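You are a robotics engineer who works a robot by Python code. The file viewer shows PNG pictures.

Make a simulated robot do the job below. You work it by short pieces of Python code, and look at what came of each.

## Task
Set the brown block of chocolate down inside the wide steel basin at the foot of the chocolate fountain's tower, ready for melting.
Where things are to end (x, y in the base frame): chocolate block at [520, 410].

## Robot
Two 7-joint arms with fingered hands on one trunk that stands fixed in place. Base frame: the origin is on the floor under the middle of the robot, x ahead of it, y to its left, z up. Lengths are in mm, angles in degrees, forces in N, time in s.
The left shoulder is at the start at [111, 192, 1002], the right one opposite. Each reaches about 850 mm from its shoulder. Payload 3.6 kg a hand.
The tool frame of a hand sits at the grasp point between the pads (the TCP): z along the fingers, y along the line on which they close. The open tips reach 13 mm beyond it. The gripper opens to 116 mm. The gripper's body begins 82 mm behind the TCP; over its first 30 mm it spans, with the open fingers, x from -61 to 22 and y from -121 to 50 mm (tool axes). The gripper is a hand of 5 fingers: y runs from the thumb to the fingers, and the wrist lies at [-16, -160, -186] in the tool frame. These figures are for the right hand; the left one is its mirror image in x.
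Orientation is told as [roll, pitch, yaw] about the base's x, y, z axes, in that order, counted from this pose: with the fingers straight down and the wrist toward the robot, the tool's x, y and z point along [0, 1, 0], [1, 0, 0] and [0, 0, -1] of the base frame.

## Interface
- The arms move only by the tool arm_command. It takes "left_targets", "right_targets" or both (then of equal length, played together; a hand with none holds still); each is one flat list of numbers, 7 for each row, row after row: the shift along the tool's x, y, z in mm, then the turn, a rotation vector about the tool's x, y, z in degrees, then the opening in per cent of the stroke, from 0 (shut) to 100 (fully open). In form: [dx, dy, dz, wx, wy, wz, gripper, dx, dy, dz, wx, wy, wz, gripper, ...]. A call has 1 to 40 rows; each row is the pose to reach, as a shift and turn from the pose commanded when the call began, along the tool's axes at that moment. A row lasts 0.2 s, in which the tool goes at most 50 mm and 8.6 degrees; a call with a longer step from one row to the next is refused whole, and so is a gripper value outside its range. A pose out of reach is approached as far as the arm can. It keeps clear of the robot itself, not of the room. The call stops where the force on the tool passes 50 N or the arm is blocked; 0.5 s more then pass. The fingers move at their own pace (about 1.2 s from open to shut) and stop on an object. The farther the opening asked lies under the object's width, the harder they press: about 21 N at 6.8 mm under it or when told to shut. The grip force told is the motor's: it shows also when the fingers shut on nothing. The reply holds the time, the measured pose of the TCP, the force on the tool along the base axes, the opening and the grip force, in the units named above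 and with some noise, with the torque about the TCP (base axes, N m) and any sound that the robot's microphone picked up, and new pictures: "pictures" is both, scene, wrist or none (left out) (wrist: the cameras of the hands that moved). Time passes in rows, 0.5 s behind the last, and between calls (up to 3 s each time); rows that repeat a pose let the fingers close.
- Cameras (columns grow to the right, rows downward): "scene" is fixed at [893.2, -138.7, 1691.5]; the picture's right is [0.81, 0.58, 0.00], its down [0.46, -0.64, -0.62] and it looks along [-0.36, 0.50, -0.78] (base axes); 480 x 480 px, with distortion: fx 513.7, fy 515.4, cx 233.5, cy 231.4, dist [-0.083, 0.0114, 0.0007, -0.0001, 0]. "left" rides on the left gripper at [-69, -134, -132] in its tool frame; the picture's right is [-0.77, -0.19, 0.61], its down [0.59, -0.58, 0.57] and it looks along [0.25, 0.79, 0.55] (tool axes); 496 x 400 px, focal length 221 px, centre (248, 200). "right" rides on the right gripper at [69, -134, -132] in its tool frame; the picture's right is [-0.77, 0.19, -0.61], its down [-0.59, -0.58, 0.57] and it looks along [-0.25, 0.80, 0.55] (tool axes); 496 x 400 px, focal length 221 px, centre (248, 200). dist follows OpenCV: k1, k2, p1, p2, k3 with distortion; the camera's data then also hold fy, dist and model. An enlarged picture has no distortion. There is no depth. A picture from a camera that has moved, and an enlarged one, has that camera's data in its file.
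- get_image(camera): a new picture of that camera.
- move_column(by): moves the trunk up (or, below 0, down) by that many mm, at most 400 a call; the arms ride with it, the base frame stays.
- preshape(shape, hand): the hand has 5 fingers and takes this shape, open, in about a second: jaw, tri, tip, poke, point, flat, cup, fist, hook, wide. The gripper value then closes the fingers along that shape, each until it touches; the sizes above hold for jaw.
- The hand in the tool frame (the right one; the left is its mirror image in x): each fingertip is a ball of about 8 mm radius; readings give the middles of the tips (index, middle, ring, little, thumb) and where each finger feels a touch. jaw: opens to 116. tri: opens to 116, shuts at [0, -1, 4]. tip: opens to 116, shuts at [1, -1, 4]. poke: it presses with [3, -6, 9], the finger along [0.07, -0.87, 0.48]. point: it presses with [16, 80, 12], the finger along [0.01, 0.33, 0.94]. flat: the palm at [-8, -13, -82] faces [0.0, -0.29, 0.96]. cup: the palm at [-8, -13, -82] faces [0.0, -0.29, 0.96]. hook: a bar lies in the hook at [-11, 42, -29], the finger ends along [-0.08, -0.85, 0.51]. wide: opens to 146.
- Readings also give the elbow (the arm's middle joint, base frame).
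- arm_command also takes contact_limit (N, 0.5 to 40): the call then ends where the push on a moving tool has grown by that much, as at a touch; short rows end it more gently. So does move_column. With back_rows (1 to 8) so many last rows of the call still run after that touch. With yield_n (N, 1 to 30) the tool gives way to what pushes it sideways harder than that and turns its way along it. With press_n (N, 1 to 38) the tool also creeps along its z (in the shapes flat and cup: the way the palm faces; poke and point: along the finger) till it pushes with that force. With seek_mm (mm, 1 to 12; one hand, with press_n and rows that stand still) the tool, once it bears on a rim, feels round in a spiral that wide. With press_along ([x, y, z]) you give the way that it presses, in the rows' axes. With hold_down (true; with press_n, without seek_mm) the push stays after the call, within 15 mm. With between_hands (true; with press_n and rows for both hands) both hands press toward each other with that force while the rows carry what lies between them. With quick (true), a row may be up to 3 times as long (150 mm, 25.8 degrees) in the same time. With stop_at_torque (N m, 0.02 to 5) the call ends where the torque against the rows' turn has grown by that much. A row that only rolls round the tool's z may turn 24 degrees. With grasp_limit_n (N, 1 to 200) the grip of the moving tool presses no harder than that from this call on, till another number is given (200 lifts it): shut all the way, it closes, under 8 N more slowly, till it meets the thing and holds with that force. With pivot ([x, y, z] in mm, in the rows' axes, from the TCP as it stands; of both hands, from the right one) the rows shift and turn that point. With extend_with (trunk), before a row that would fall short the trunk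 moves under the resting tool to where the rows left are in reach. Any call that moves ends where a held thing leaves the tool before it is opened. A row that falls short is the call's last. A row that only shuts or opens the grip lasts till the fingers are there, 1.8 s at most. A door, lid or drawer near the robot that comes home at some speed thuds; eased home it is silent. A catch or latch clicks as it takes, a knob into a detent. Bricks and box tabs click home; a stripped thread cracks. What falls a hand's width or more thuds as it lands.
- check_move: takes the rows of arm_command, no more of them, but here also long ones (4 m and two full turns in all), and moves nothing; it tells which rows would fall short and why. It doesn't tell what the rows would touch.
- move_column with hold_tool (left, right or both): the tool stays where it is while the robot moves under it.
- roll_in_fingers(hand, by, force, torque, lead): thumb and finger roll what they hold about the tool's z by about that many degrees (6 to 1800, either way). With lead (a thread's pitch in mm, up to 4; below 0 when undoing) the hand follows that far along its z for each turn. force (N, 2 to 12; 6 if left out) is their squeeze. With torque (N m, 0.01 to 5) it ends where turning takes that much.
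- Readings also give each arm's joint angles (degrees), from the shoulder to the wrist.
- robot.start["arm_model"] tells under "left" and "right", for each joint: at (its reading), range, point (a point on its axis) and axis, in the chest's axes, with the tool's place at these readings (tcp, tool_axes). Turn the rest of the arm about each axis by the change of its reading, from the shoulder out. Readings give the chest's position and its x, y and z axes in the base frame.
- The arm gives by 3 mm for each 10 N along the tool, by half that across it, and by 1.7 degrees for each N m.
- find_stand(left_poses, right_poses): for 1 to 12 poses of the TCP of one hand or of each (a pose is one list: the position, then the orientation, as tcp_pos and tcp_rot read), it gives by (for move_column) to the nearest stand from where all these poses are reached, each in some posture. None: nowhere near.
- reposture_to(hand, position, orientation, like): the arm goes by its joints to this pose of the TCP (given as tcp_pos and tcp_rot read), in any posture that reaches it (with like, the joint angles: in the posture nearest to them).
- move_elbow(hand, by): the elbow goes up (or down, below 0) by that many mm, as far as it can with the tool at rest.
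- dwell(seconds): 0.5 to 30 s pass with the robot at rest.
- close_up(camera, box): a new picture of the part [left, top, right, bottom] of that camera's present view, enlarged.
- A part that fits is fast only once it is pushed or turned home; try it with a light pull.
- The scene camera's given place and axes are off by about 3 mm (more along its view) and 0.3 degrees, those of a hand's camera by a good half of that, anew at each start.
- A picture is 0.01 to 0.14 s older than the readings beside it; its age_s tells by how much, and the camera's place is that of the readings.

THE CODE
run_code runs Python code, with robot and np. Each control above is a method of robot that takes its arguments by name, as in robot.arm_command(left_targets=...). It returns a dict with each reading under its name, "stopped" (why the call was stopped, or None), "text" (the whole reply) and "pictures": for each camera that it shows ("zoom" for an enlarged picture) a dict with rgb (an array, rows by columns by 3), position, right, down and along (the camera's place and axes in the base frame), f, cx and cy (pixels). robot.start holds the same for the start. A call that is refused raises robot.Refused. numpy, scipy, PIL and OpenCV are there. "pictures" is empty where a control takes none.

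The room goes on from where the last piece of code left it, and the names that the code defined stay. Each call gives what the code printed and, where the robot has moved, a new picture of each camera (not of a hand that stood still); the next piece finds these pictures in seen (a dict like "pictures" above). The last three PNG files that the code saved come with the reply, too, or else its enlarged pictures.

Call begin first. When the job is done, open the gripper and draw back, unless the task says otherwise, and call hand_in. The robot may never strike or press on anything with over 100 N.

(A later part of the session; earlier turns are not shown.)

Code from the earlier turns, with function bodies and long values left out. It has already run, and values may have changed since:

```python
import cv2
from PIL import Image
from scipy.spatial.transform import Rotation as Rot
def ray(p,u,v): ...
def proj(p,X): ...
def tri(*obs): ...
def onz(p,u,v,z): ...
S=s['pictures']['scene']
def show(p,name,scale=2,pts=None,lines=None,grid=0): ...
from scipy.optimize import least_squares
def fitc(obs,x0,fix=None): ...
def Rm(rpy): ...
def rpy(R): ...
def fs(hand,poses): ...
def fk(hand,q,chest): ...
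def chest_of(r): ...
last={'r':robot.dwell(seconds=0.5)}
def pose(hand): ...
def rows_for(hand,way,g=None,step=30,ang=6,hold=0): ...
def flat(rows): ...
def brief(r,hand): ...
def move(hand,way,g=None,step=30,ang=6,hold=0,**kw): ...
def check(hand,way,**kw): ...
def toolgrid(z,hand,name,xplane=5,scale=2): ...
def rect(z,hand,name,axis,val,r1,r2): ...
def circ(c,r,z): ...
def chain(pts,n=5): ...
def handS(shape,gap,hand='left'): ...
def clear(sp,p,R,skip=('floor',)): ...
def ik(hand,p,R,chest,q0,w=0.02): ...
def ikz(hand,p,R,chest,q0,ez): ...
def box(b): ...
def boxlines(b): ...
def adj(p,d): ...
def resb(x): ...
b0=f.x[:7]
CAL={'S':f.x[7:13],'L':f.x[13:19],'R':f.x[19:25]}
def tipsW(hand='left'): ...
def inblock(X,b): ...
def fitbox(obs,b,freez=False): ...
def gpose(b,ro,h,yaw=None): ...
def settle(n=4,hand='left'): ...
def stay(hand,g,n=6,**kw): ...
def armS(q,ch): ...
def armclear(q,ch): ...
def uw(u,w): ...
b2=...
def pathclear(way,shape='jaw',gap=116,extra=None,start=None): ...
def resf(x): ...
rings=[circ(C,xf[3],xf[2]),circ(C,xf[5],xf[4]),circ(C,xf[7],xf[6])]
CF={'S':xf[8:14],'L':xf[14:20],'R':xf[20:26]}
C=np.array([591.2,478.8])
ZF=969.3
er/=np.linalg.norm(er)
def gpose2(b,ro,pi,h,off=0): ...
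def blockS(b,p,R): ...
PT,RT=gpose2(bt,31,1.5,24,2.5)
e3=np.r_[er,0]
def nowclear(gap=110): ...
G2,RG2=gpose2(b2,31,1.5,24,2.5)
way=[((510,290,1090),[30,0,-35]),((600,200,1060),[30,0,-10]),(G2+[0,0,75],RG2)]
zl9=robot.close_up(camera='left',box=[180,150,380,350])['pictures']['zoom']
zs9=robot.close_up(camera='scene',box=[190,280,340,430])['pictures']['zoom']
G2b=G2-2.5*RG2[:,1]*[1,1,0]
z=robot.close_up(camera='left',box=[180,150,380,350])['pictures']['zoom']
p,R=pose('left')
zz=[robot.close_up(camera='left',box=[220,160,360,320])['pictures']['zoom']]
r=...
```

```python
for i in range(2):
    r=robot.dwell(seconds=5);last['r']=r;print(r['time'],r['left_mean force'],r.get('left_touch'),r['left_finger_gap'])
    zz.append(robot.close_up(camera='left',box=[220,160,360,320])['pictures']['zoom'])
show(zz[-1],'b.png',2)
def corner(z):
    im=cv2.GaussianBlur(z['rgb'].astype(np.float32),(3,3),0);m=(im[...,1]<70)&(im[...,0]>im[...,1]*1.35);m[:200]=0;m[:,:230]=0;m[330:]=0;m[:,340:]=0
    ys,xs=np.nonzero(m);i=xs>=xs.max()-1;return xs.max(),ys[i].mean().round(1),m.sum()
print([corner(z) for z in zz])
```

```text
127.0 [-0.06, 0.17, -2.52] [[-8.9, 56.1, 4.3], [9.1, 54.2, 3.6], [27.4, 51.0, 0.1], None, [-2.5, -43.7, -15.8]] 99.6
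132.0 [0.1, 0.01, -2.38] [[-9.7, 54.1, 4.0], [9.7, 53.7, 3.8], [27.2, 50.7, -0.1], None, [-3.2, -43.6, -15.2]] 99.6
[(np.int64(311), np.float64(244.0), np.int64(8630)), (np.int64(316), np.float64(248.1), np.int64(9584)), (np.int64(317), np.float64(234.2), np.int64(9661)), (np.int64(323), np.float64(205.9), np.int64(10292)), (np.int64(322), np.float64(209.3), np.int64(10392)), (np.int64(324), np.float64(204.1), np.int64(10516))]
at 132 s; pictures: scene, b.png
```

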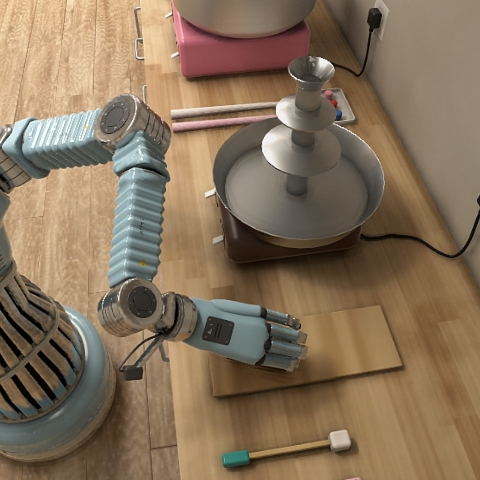

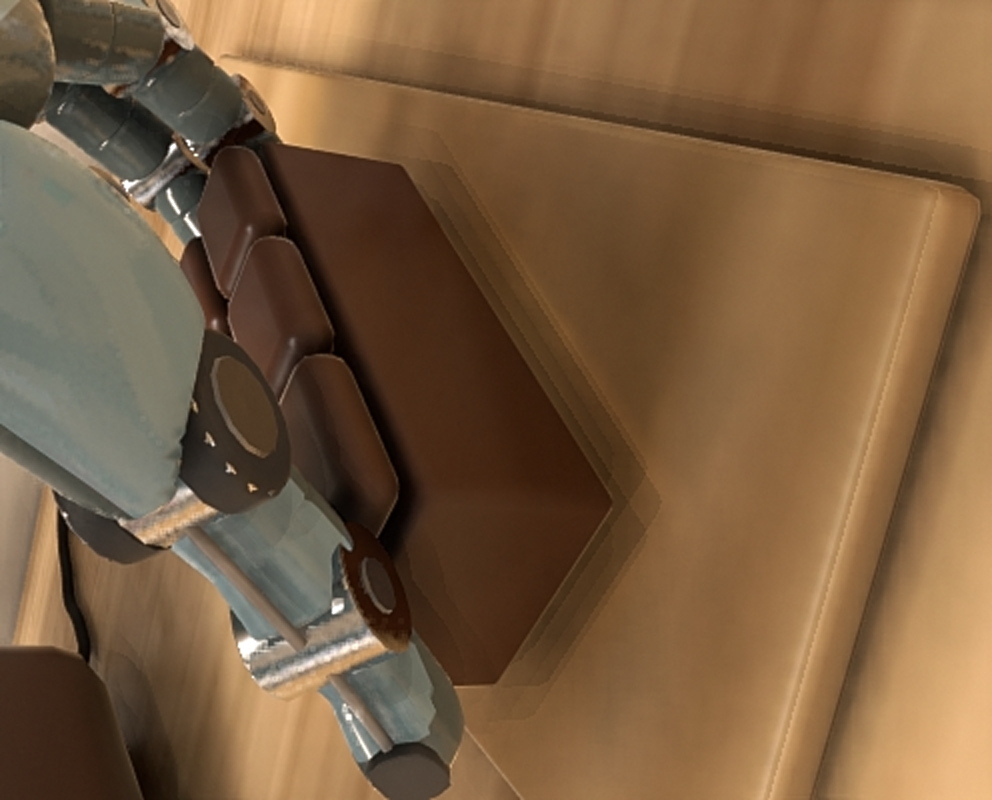

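```python
p,R=pose('left');cam=adj(zz[-1],CAL['L']);Bl=box([0,0,0,0,*b0[4:]])
ob=[((-1,-1,0),614,503),((-1,1,0),497,687),((1,-1,0),404,163),((1,-1,1),268,143),((-1,-1,1),415,497)]
x0=np.r_[705.5,183,904,0,0,19]
def rr(x):
    Q=Rot.from_euler('xyz',x[3:],degrees=True).as_matrix();r=[]
    for k,u,v in ob:
        X=x[:3]+Q@Bl[k];r+=list((proj(cam,X)[0]-[u/2-.25,v/2-.25])*np.linalg.norm(X-cam['position'])/cam['f'])
    return np.r_[r,(x-x0)*[.2,.2,.2,.2,.2,.2]]
f=least_squares(rr,x0);print(f.x.round(1),np.abs(f.fun).max())
Qb=Rot.from_euler('xyz',f.x[3:],degrees=True).as_matrix();tb=R.T@(f.x[:3]-p);Rb=R.T@Qb;print('block base in tool',tb.round(1))
# target: keep the dry-run orientation, put the block's base centre on the mark
PT2=np.r_[520,410,ZF]-RT@tb;print(PT2.round(1),PT.round(1),'block rpy at target',Rot.from_matrix(RT@Rb).as_euler('xyz',degrees=True).round(1))
pts=[]
for l in boxlines([0,0,1,0,95.6,42.1,40]): pts+=list(np.linspace(l[0],l[1],7))
EX=np.c_[tb+np.array(pts)@Rb.T,np.ones(len(pts))]
carry=[(p+[0,0,50],None),((660,190,1040),[31,1.5,5]),((600,215,1075),[31,1.5,-10]),((510,295,1085),[31,1.5,-35]),(np.r_[C+er*140,1085],RT),(PT2+e3*15+[0,0,68],RT)]
pathclear(carry+[(PT2+[0,0,35],RT),(PT2,RT)],gap=100,extra=EX);check('left',carry+[(PT2+[0,0,35],RT),(PT2,RT)])
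```

```text
[ 7.072e+02  1.811e+02  9.002e+02 -1.500e+00 -2.000e-01  2.140e+01] 0.7538273393728332
block base in tool [-18.7   5.9  25.7]
[ 518.3  415.5 1001.2] [520.2 410.1 997.2] block rpy at target [ -1.7  -0.2 -41.6]
  to [702. 182. 982.] {}
  to [ 660.  190. 1040.] {}
  to [ 600.  215. 1075.] {}
  to [ 510.  295. 1085.] {'wall': (43.6, 'block', 1.0), 'out': (42.1, 'block', 1.0)}
  to [ 491.  382. 1085.] {'wall': (37.4, 'block', 0.36), 'out': (37.4, 'block', 0.29), 'tier1': (52.2, 'block', 1.0)}
  to [ 508.  405. 1069.] {'wall': (25.6, 'block', 1.0), 'out': (27.1, 'block', 1.0), 'tier1': (20.0, 'block', 1.0), 'tier2': (41.7, 'little', 1.0)}
  to [ 518.  416. 1036.] {'wall': (19.0, 'block', 1.0), 'out': (22.1, 'block', 0.43), 'tower': (54.9, 'block', 1.0), 'tier1': (6.7, 'little', 1.0), 'tier2': (36.5, 'little', 0.93)}
  to [ 518.  416. 1001.] {'wall': (4.8, 'block', 1.0), 'out': (9.8, 'block', 1.0), 'tower': (54.9, 'block', 1.0), 'tier1': (5.5, 'little', 0.36), 'tier2': (36.6, 'little', 0.0)}
22 every row is in reach
left fingertips at the last pose, as now bent (base frame): [[558.0, 369.0, 993.0], [568.0, 381.0, 1002.0], [577.0, 391.0, 1015.0], [578.0, 399.0, 1037.0], [477.0, 458.0, 1000.0]]
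at 132 s; pictures: scene
```

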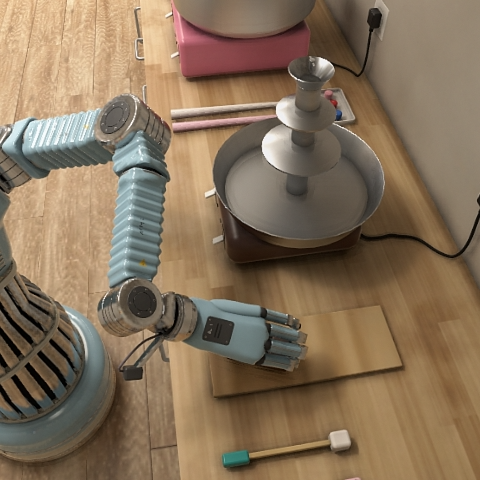

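```python
for ro in [33,34.5]:
  for ya in [-47.5,-46,-44.5]:
    Rt=Rm([ro,1.5,ya]);Pt=np.r_[520,410,ZF]-Rt@tb;sp,nm=handS('jaw',108);out=[]
    for dz in [0,15,30,45]:
        c=clear(sp,Pt+[0,0,dz],Rt);cb=clear(EX,Pt+[0,0,dz],Rt);out.append((round(c['wall'][0]),round(c['tier1'][0]),round(cb['wall'][0]),round(cb['tier1'][0])))
    print(ro,ya,Pt.round(1),out)
RT2=Rm([33.5,1.5,-46.5]);PT2=np.r_[520,410,ZF]-RT2@tb
carry=[(p+[0,0,50],None),((660,190,1040),[33,1.5,5]),((600,215,1078),[33,1.5,-10]),((510,295,1088),[33,1.5,-35]),(np.r_[C+er*140,1088],RT2)]
r=move('left',carry[:3],step=20,ang=4);print(armclear(r['left_joint angles'],chest_of(r)))
assert r['stopped'] is None
r=move('left',carry[3:],step=20,ang=4,hold=2);print(armclear(r['left_joint angles'],chest_of(r)),r['left_mean force'])
zc=robot.close_up(camera='left',box=[220,160,360,320])['pictures']['zoom'];show(zc,'b.png',2)
```

```text
33 -47.5 [ 517.8  414.9 1001.2] [(10, 12, 7, 59), (17, 12, 12, 44), (25, 13, 19, 29), (35, 18, 25, 15)]
33 -46 [ 517.7  414.8 1001.2] [(11, 11, 6, 59), (18, 11, 12, 44), (26, 12, 18, 29), (36, 16, 24, 15)]
33 -44.5 [ 517.6  414.8 1001.2] [(12, 10, 5, 59), (19, 9, 11, 44), (27, 10, 17, 29), (37, 15, 23, 15)]
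34.5 -47.5 [ 517.2  414.3 1001.3] [(9, 15, 7, 59), (16, 14, 12, 44), (24, 15, 18, 29), (34, 19, 25, 15)]
34.5 -46 [ 517.1  414.2 1001.3] [(9, 14, 6, 59), (17, 13, 11, 44), (25, 14, 18, 29), (35, 18, 24, 15)]
34.5 -44.5 [ 517.   414.2 1001.3] [(10, 13, 5, 59), (18, 11, 11, 44), (26, 12, 17, 29), (36, 16, 23, 15)]
stopped None | pos [600.1, 214.8, 1077.9] rot [33.4, 1.4, -10.0] F [-0.6, 0.3, -3.6] T [0.04, 0.03, 0.0] gap 99.6 gf 16.3 
 q [145.4, 80.0, -96.2, 113.7, 74.2, -83.1, 36.9] elbow [276.1, 392.1, 1201.2] chest [82.7, -1.0, 1006.3]
  left_touch [[-9.6, 54.5, 3.8], [9.7, 54.7, 3.5], [26.1, 51.1, 0.4], None, [-2.6, -43.5, -14.5]]
('out', 199, 'above counter', 145)
stopped None | pos [491.6, 380.9, 1088.4] rot [33.1, 1.2, -46.2] F [-0.4, 0.3, -1.2] T [-0.04, 0.03, 0.0] gap 99.6 gf 16.1 
 q [149.3, 124.6, -93.4, 110.5, 110.6, -71.6, -40.2] elbow [99.3, 489.4, 1076.6] chest [81.8, 0.0, 1006.8]
  left_touch [[-9.2, 54.7, 3.7], [10.2, 53.6, 4.4], [27.3, 50.9, 1.1], None, [-2.6, -44.5, -14.8]]
('crown', 192, 'above counter', 104) [-0.06, 0.45, -2.39]
at 138 s; pictures: scene, left, b.png
```

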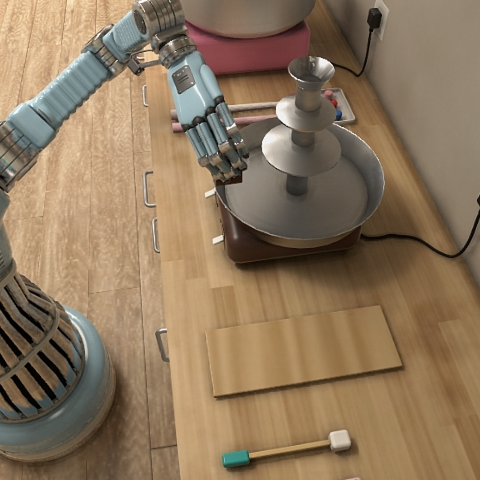

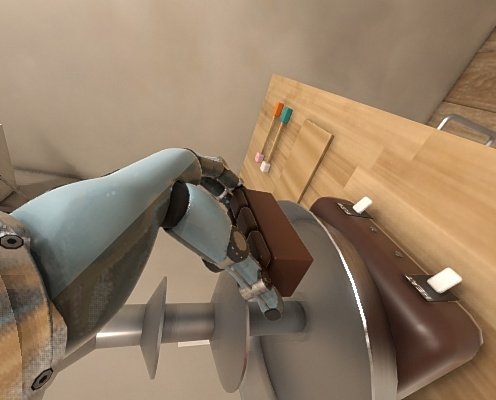

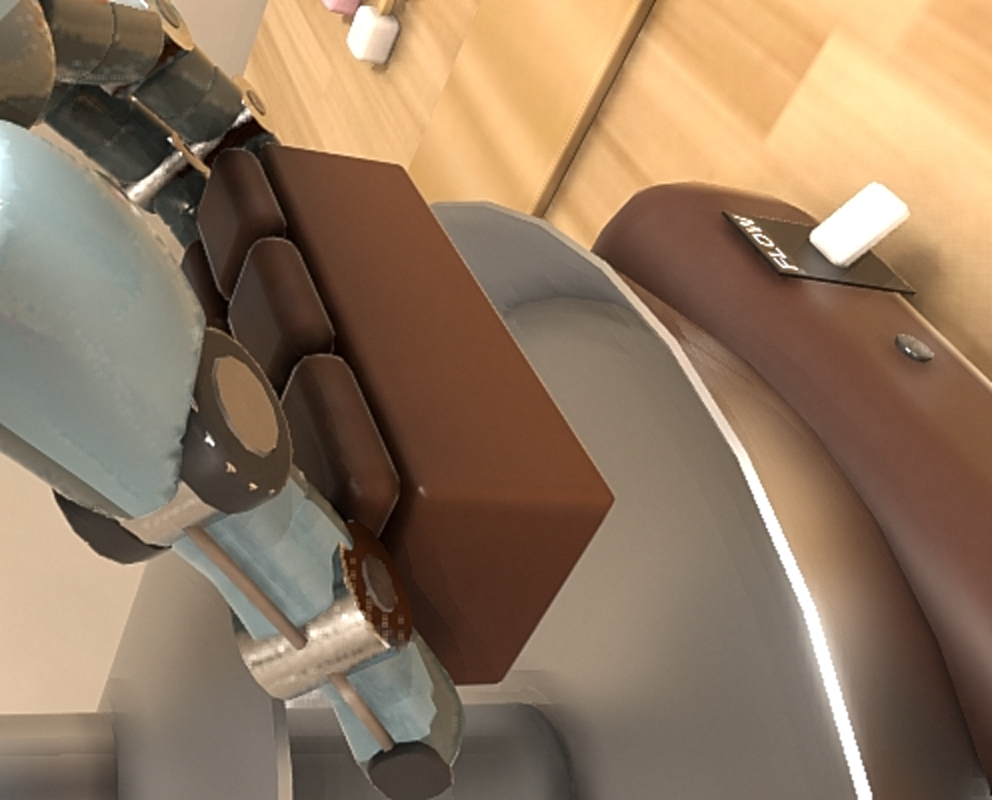

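```python
def blocknow():
    p,R=pose('left');cb=clear(EX,p,R);print('block at',(p+R@tb).round(1),{k:round(float(v[0]),1) for k,v in cb.items() if v[0]<40});nowclear(100)
r=move('left',[(PT2+e3*15+[0,0,68],RT2)],step=10,hold=1);blocknow()
r=move('left',[(PT2+[0,0,35],RT2)],step=6,hold=1,contact_limit=4);blocknow()
if r['stopped'] is None:
    r=move('left',[(PT2+[0,0,12],RT2)],step=5,hold=2,contact_limit=4);blocknow()
z=robot.close_up(camera='scene',box=[170,70,350,250])['pictures']['zoom'];show(z,'a.png',2)
z=robot.close_up(camera='left',box=[150,130,380,360])['pictures']['zoom'];show(z,'b.png',2)
```

```text
stopped None | pos [505.8, 404.4, 1069.0] rot [33.5, 1.8, -46.9] F [0.3, 0.1, -2.2] T [-0.01, 0.01, 0.02] gap 99.6 gf 16.1 
 q [147.1, 125.2, -96.7, 107.4, 111.4, -68.4, -46.9] elbow [97.9, 491.4, 1072.6] chest [81.7, 0.1, 1006.9]
  left_touch [[-9.2, 55.4, 4.0], [10.0, 53.4, 3.8], [27.3, 50.9, 0.7], None, [-3.1, -43.9, -14.1]]
block at [ 508.1  399.9 1037. ] {'wall': 25.1, 'out': 26.7, 'tier1': 22.6}
{'tier1': (27.6, 'ring')}
stopped None | pos [517.2, 414.0, 1037.6] rot [33.5, 1.2, -46.4] F [-0.3, 0.1, -2.4] T [0.01, -0.02, -0.01] gap 99.6 gf 16.1 
 q [144.3, 126.8, -100.8, 108.2, 111.2, -62.0, -49.8] elbow [91.9, 492.1, 1068.7] chest [81.8, 0.2, 1006.8]
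  left_touch [[-9.3, 54.6, 3.7], [9.7, 54.3, 4.6], [27.1, 50.7, 1.1], None, [-3.3, -43.9, -13.6]]
block at [ 519.8  409.2 1005.7] {'wall': 20.0, 'out': 23.6, 'tier1': 23.5}
{'wall': (30.3, 'index'), 'out': (32.4, 'index'), 'tier1': (12.8, 'little')}
stopped None | pos [517.5, 416.5, 1011.3] rot [33.6, 1.8, -46.3] F [0.7, 0.6, -2.6] T [0.0, -0.02, 0.03] gap 100.0 gf 15.9 
 q [147.6, 128.7, -107.5, 110.2, 108.6, -59.9, -50.5] elbow [86.0, 492.8, 1060.9] chest [80.7, -0.1, 1010.6]
  left_touch [[-8.5, 54.8, 3.8], [9.6, 54.0, 4.1], [27.1, 51.3, -0.2], None, [-3.5, -43.5, -13.2]]
block at [519.9 412.  979.3] {'wall': 10.4, 'out': 15.1}
{'wall': (17.3, 'index'), 'out': (19.9, 'index'), 'tier1': (9.6, 'little')}
at 142 s; pictures: scene, left, a.png, b.png
```

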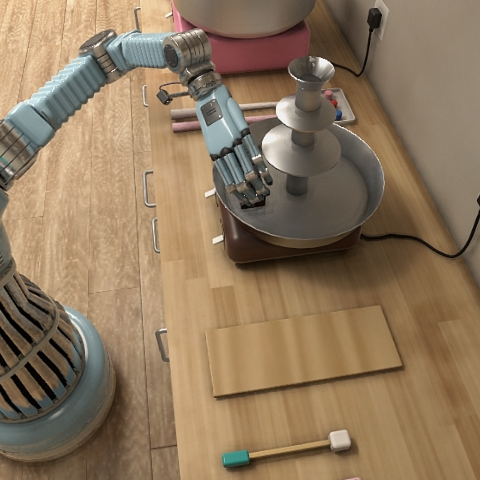

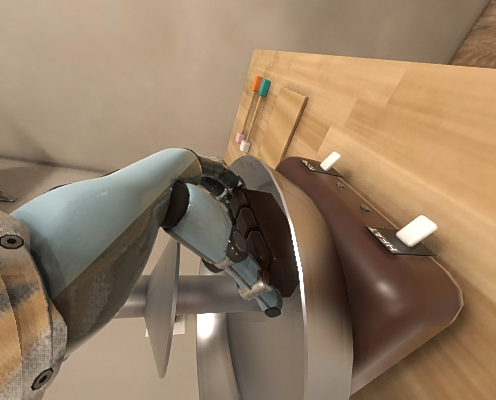

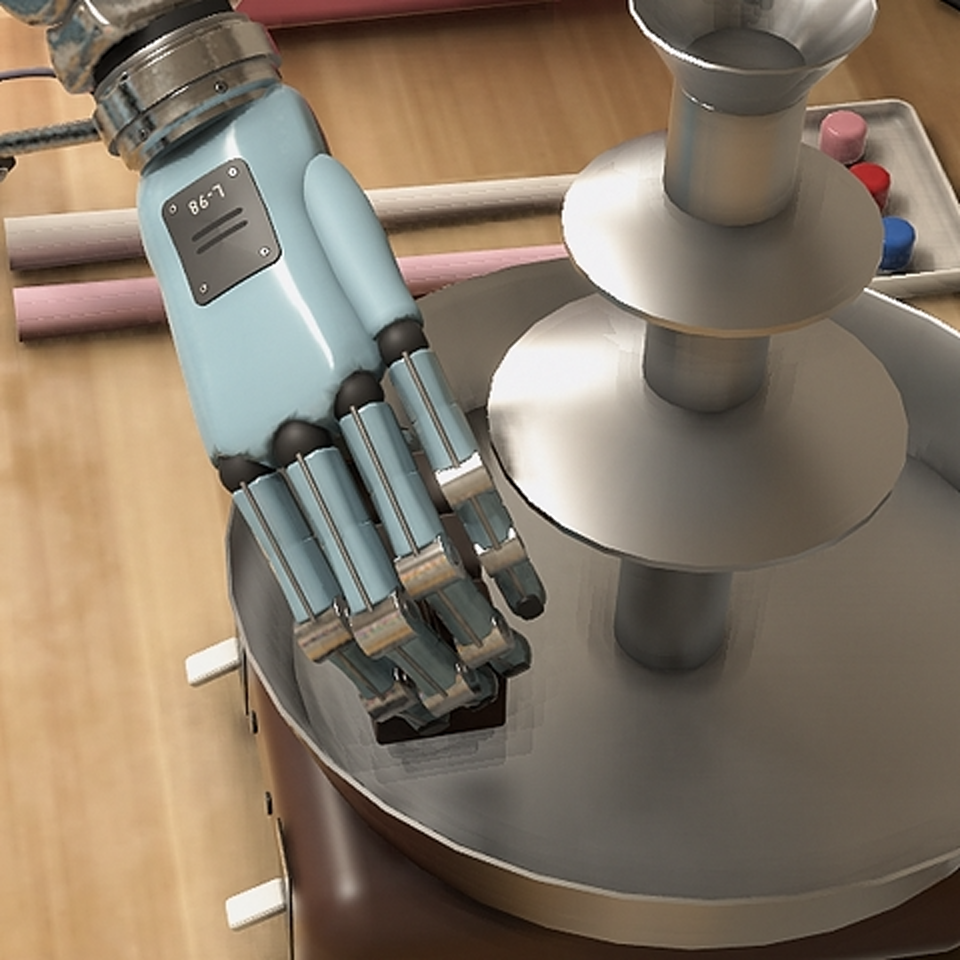

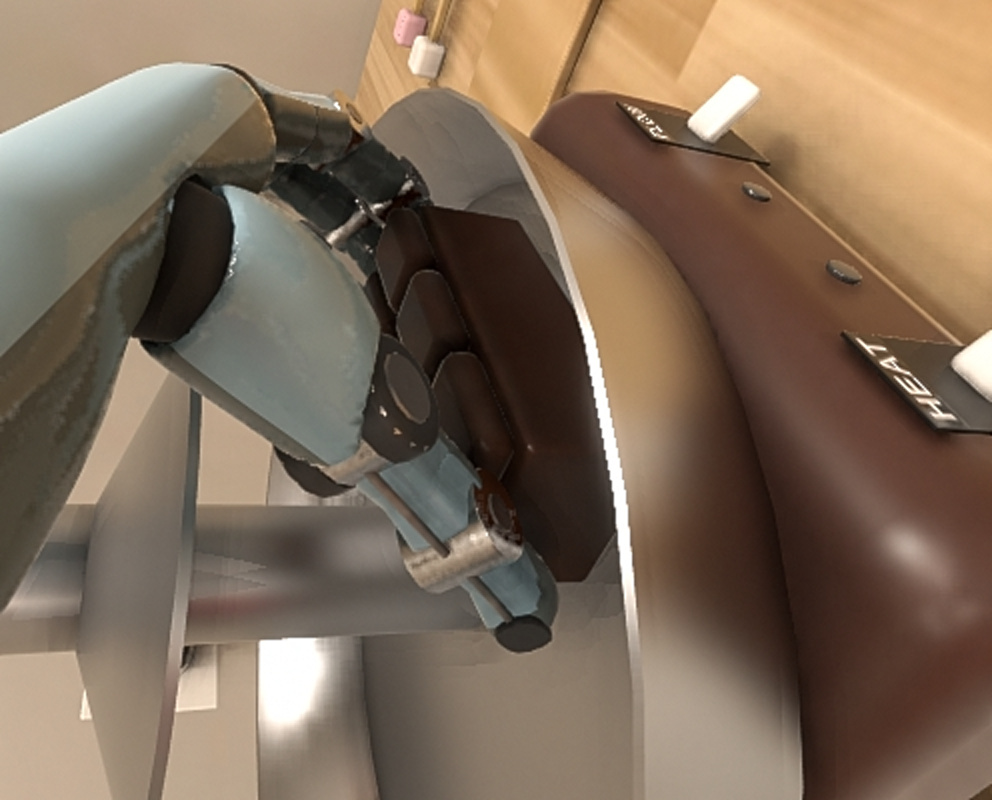

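```python
p,R=pose('left')
r=move('left',[(np.r_[PT2[0],PT2[1]+0.5,p[2]-4],None),(np.r_[PT2[0],PT2[1]+0.5,PT2[2]-6],None)],step=2,contact_limit=3.5)
r=robot.dwell(seconds=0.5);last['r']=r;brief(r,'left');print(r['left_mean force']);blocknow()
```

```text
stopped stopped in row 9 (left hand): the force on the tool changed by as much as was asked; the commanded pose now lies on the row's line, as far along as the tool got | pos [519.3, 414.3, 1003.4] rot [33.4, 1.8, -46.4] F [-0.5, -0.4, -0.4] T [0.02, 0.06, -0.02] gap 99.5 gf 16.0 
 q [146.6, 129.1, -108.4, 111.3, 108.1, -58.1, -50.5] elbow [79.3, 490.4, 1057.6] chest [80.6, -0.2, 1010.6]
  left_touch [[-8.9, 54.9, 4.1], [8.9, 54.0, 4.2], [27.2, 51.0, 0.9], None, [-2.0, -45.6, -15.3]]
stopped None | pos [518.9, 414.1, 1003.8] rot [33.5, 1.9, -46.3] F [0.8, -0.4, -1.0] T [0.07, 0.1, -0.05] gap 99.4 gf 15.8 
 q [146.6, 129.1, -108.2, 111.4, 108.1, -58.2, -50.4] elbow [79.3, 490.4, 1057.6] chest [80.6, -0.2, 1010.6]
  left_touch [[-9.5, 55.3, 4.1], [10.2, 52.9, 4.8], [27.4, 50.5, 1.0], None, [-2.7, -43.9, -14.8]]
[-0.12, -0.11, -0.68]
block at [521.2 409.6 971.8] {'wall': 7.6, 'out': 12.7}
{'wall': (11.8, 'index'), 'out': (14.5, 'index'), 'tier1': (11.9, 'little')}
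at 145 s; pictures: scene, left
```

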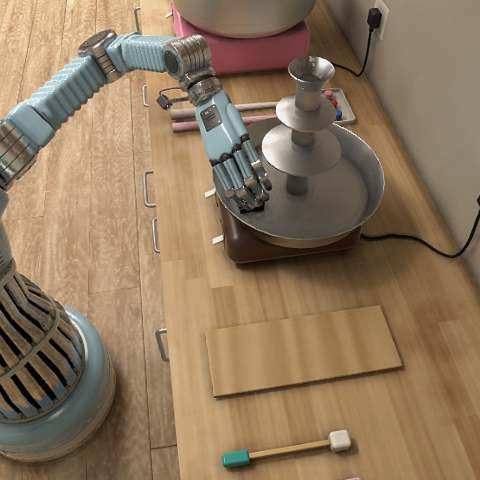

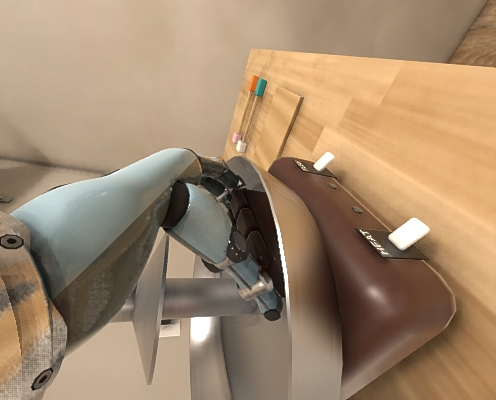

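```python
p,R=pose('left')
r=move('left',[(p+[0,0,-4],None)],step=1,contact_limit=3.5)
r=robot.dwell(seconds=0.5);last['r']=r;print(r['left_mean force'],r['left_torque']);blocknow()
for g in [84,88,92,96]:
    r=stay('left',g,2);print([k for k in r if 'sound' in k])
nowclear(111);print(r['left_fingertips'])
z=robot.close_up(camera='scene',box=[170,70,350,250])['pictures']['zoom'];show(z,'a.png',2)
z=robot.close_up(camera='left',box=[150,130,380,360])['pictures']['zoom'];show(z,'b.png',2)
```

```text
stopped stopped in row 3 (left hand): the force on the tool changed by as much as was asked; the commanded pose now lies on the row's line, as far along as the tool got | pos [518.6, 413.3, 1002.4] rot [33.3, 2.1, -46.3] F [0.3, 1.2, 0.7] T [0.06, 0.13, -0.03] gap 99.5 gf 15.8 
 q [146.3, 129.0, -108.1, 111.4, 108.2, -58.1, -50.4] elbow [82.0, 492.7, 1059.3] chest [80.6, -0.3, 1010.6]
  left_touch [[-8.4, 55.1, 3.7], [11.0, 53.1, 5.2], [27.2, 51.4, 0.7], None, [-3.2, -45.0, -15.0]]
[0.54, 0.3, 0.39] [0.05, 0.11, -0.03]
block at [520.7 408.9 970.5] {'wall': 6.5, 'out': 11.6}
{'wall': (10.5, 'index'), 'out': (13.2, 'index'), 'tier1': (12.8, 'little')}
stopped None | pos [518.5, 413.4, 1002.5] rot [33.5, 2.0, -46.3] F [0.2, 0.2, 0.5] T [0.09, 0.09, 0.0] gap 100.0 gf 7.5 
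 q [146.3, 129.1, -108.1, 111.5, 108.1, -58.0, -50.3] elbow [80.4, 493.0, 1056.6] chest [80.6, -0.3, 1010.6]
  left_touch [[-8.9, 54.2, 3.9], [9.4, 53.8, 5.1], [27.2, 50.6, 1.6], None, [-3.3, -43.3, -15.2]]
[]
stopped None | pos [518.5, 413.4, 1002.5] rot [33.6, 1.8, -46.3] F [0.7, -0.8, 0.0] T [-0.03, 0.01, 0.05] gap 105.9 gf 0.1 
 q [146.3, 129.1, -108.2, 111.5, 108.1, -57.9, -50.4] elbow [80.4, 493.0, 1056.6] chest [80.6, -0.3, 1010.6]
[]
stopped None | pos [518.5, 413.5, 1002.6] rot [33.6, 1.8, -46.3] F [0.4, -0.5, 0.1] T [0.0, -0.01, 0.03] gap 107.2 gf 0.1 
 q [146.4, 129.2, -108.2, 111.5, 108.2, -57.9, -50.4] elbow [80.4, 493.0, 1056.6] chest [80.5, -0.3, 1010.6]
[]
stopped None | pos [518.5, 413.4, 1002.5] rot [33.6, 1.8, -46.3] F [-0.4, 0.5, -0.5] T [0.0, 0.01, 0.0] gap 110.8 gf 0.0 
 q [146.4, 129.2, -108.2, 111.5, 108.2, -57.9, -50.4] elbow [80.4, 493.0, 1056.6] chest [80.5, -0.3, 1010.6]
[]
{'wall': (9.7, 'index'), 'out': (12.3, 'index'), 'tier1': (13.3, 'little')}
[[-9.6, 63.8, 4.5], [9.6, 62.5, 5.3], [27.0, 64.2, -0.4], [44.4, 63.2, -17.4], [1.0, -64.3, 3.9]]
at 150 s; pictures: scene, left, a.png, b.png
```

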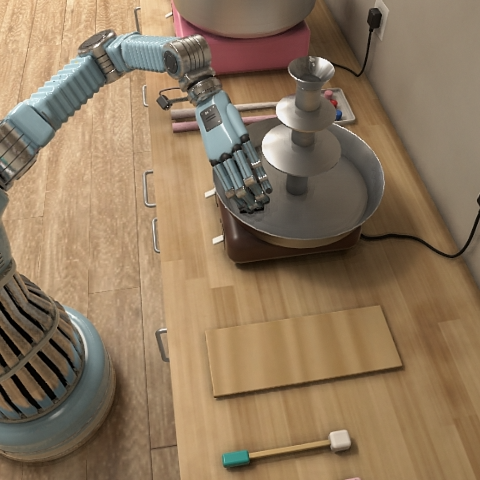

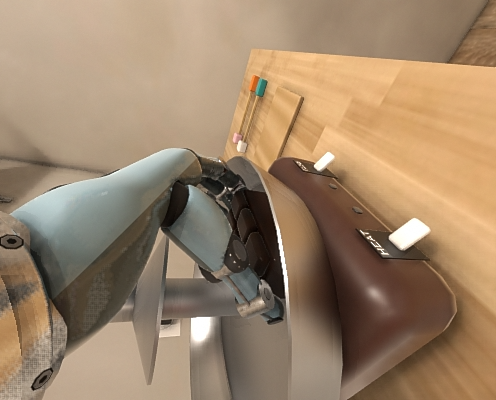

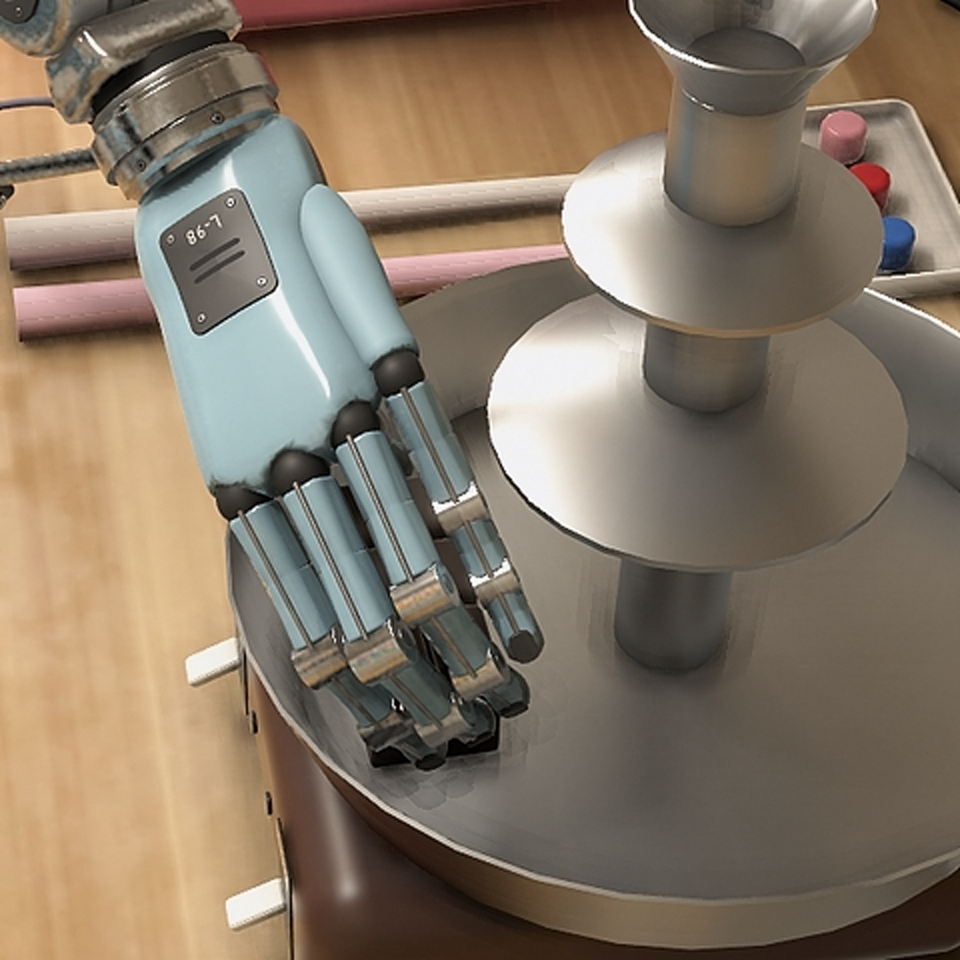

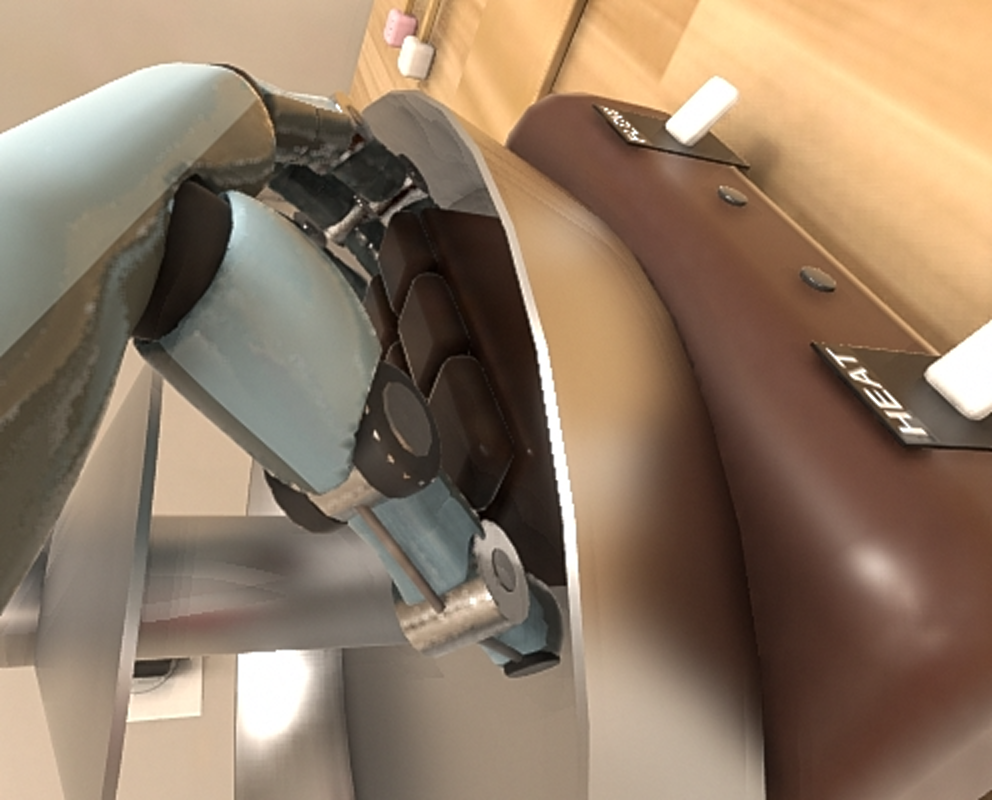

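```python
r=stay('left',100,3)
p,R=pose('left');sh=2*R[:,1]*[1,1,0]
r=move('left',[(p+sh+[0,0,4],None),(p+sh+[0,0,35],None),(p+sh+e3*15+[0,0,68],None)],step=5,contact_limit=3);nowclear(116)
assert r['stopped'] is None
way=[(np.r_[C+er*160,1110],None),((440,330,1160),[20,0,-35])]
pathclear(way);check('left',way)
r=move('left',way,step=20,hold=2)
zfin=robot.close_up(camera='scene',box=[200,140,320,260])['pictures']['zoom']
bt=np.r_[520,410,ZF,-44,b0[4:]]
show(zfin,'a.png',2);show(adj(zfin,CF['S']),'b.png',2,lines=boxlines(bt)+rings[:2])
```

```text
stopped None | pos [518.5, 413.4, 1002.6] rot [33.6, 1.8, -46.3] F [-0.8, -0.5, 0.1] T [-0.02, -0.02, 0.03] gap 116.0 gf 0.1 
 q [146.4, 129.2, -108.2, 111.5, 108.2, -57.9, -50.4] elbow [80.4, 493.0, 1056.6] chest [80.5, -0.3, 1010.6]
stopped None | pos [507.7, 402.4, 1069.0] rot [33.6, 1.8, -46.3] F [-1.4, -0.2, -0.1] T [0.01, 0.04, 0.01] gap 116.0 gf 0.1 
 q [147.8, 124.7, -98.2, 107.7, 110.4, -67.6, -45.8] elbow [98.2, 490.2, 1076.6] chest [80.6, -0.3, 1010.6]
{'tier1': (32.8, 'ring')}
  to [ 476.  368. 1110.] {'wall': (40.7, 'index', 0.0), 'out': (42.2, 'index', 0.0), 'tier1': (32.8, 'ring', 0.0), 'tier2': (48.8, 'little', 0.0)}
  to [ 440.  330. 1160.] {}
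6 every row is in reach
left fingertips at the last pose, as now bent (base frame): [[491.0, 287.0, 1153.0], [501.0, 301.0, 1159.0], [510.0, 312.0, 1170.0], [514.0, 320.0, 1194.0], [387.0, 370.0, 1157.0]]
stopped None | pos [441.8, 329.3, 1159.0] rot [20.0, -0.1, -34.9] F [0.1, -0.1, 1.2] T [-0.02, 0.04, 0.05] gap 116.0 gf 0.0 
 q [151.8, 115.9, -79.6, 108.8, 111.8, -87.9, -10.7] elbow [127.7, 482.3, 1117.8] chest [80.6, -0.2, 1010.6]
at 157 s; pictures: scene, left, a.png, b.png
```

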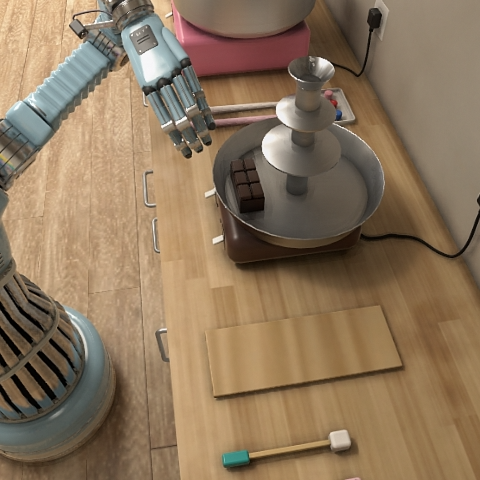

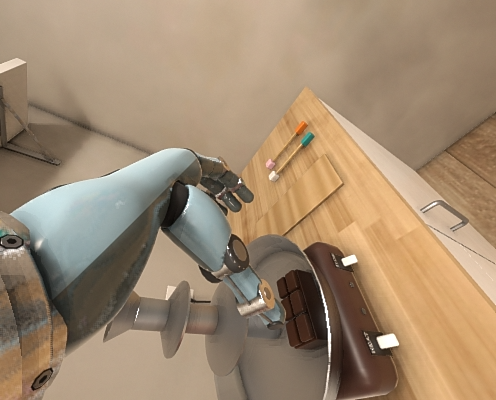

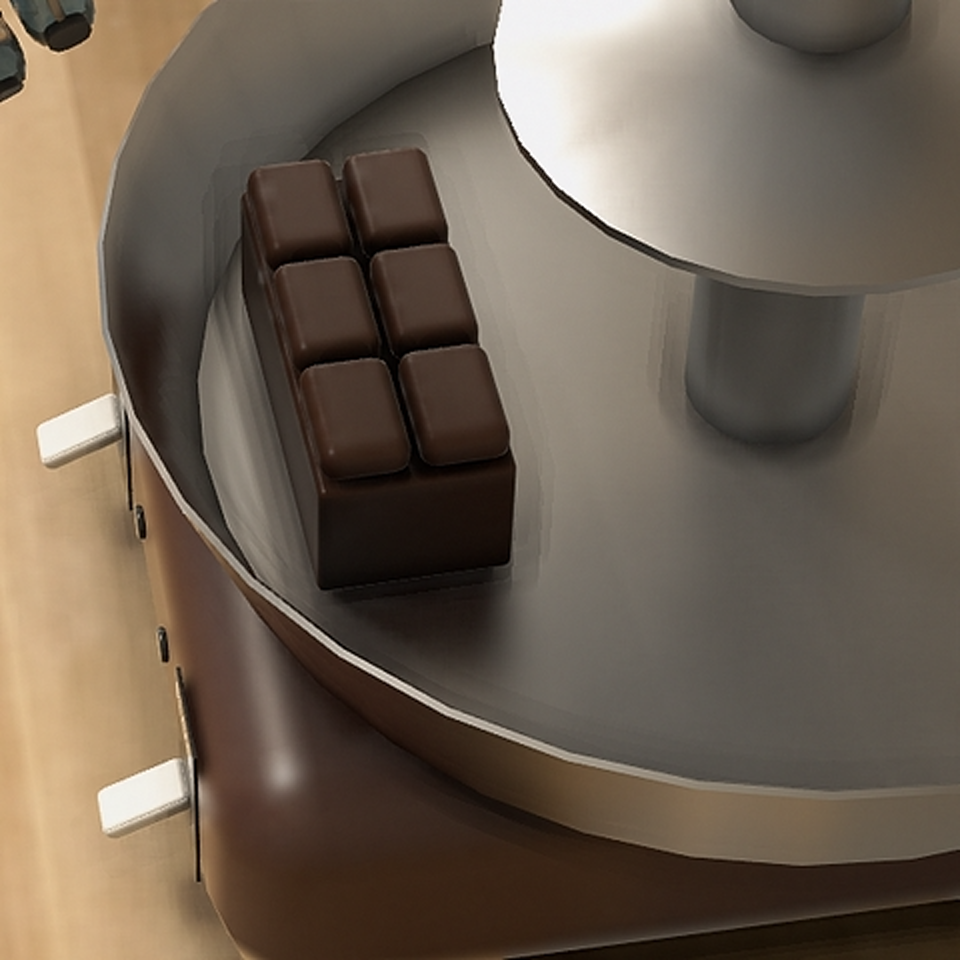

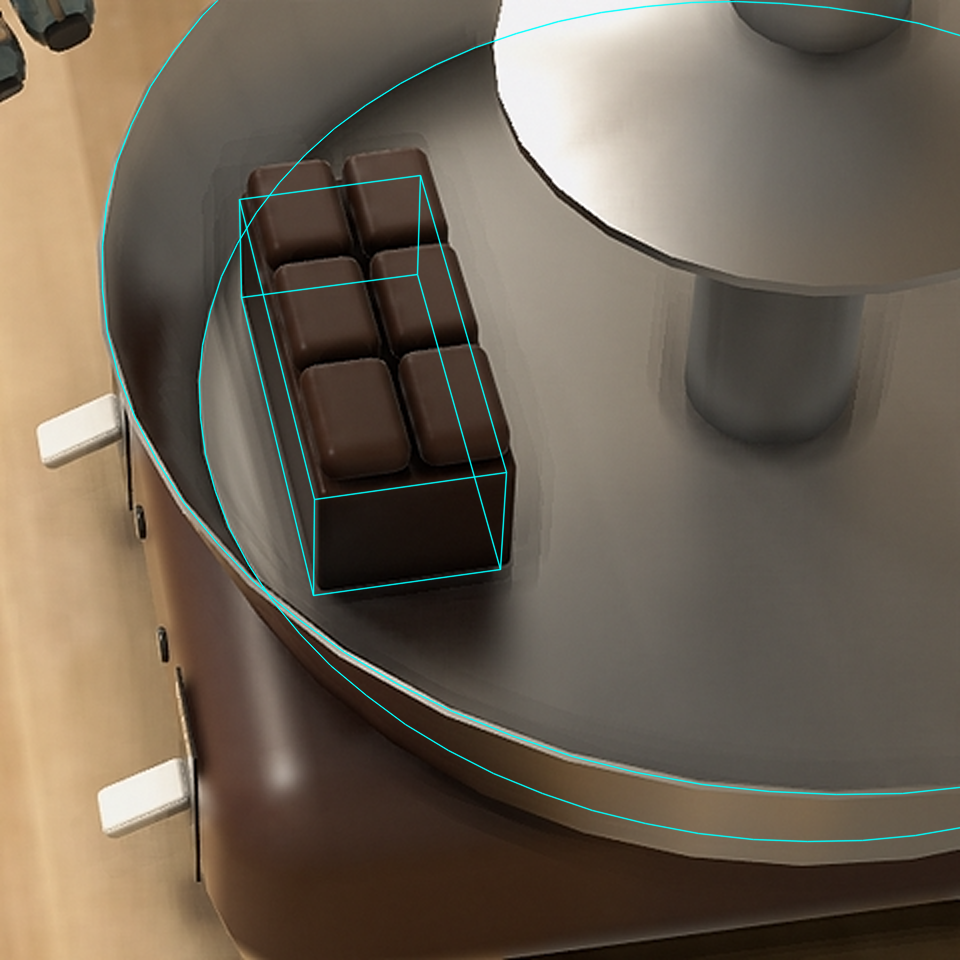

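```python
last['r']=robot.dwell(seconds=4)
z2=robot.close_up(camera='scene',box=[200,140,320,260])['pictures']['zoom']
bf=fitbox([('S',z2,(1,-1,0),317,591),('S',z2,(1,1,0),511,565),('S',z2,(1,-1,1),320,491),('S',z2,(1,1,1),516,464),('S',z2,(-1,-1,1),241,196)],np.r_[520,410,970,-44,b0[4:]]);print(bf.round(1))
E=robot.get_image(camera='scene')['pictures']['scene']
Image.fromarray(np.hstack([S['rgb'],E['rgb']]).astype(np.uint8)).resize((1440,720)).save('a.png');show(z2,'b.png',1)
```

```text
res 0.9
[522.1 411.5 970.  -43.3  97.6  44.1  33.5]
at 161 s; pictures: scene, a.png, b.png
```

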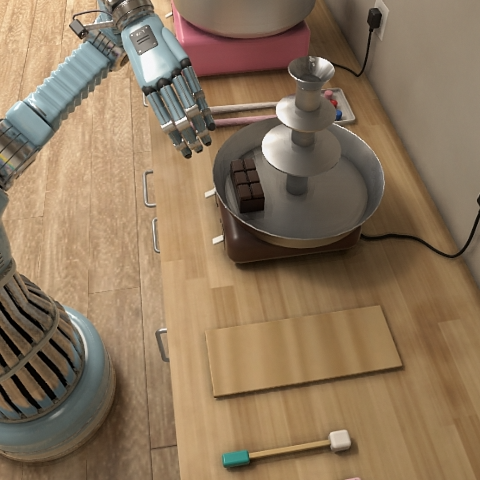

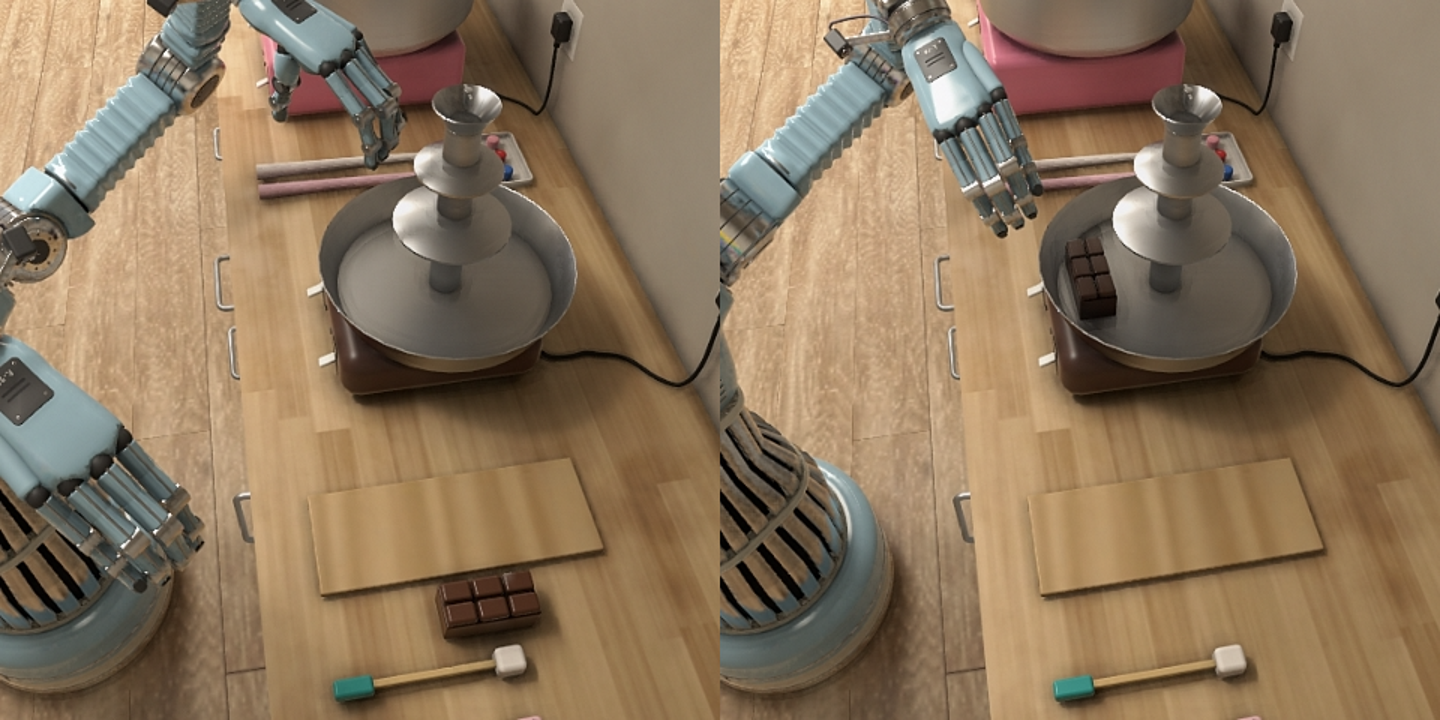

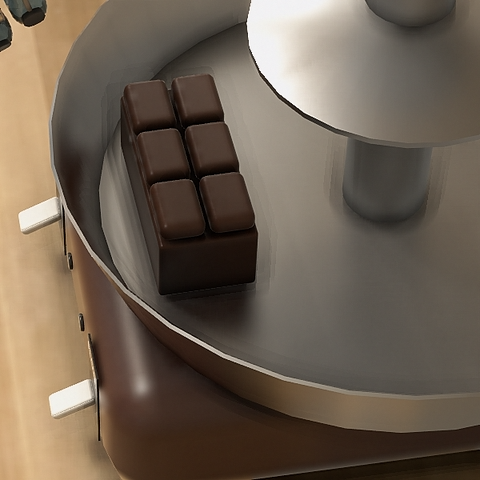

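Request:
hand_in()

```text
Handed in.
```

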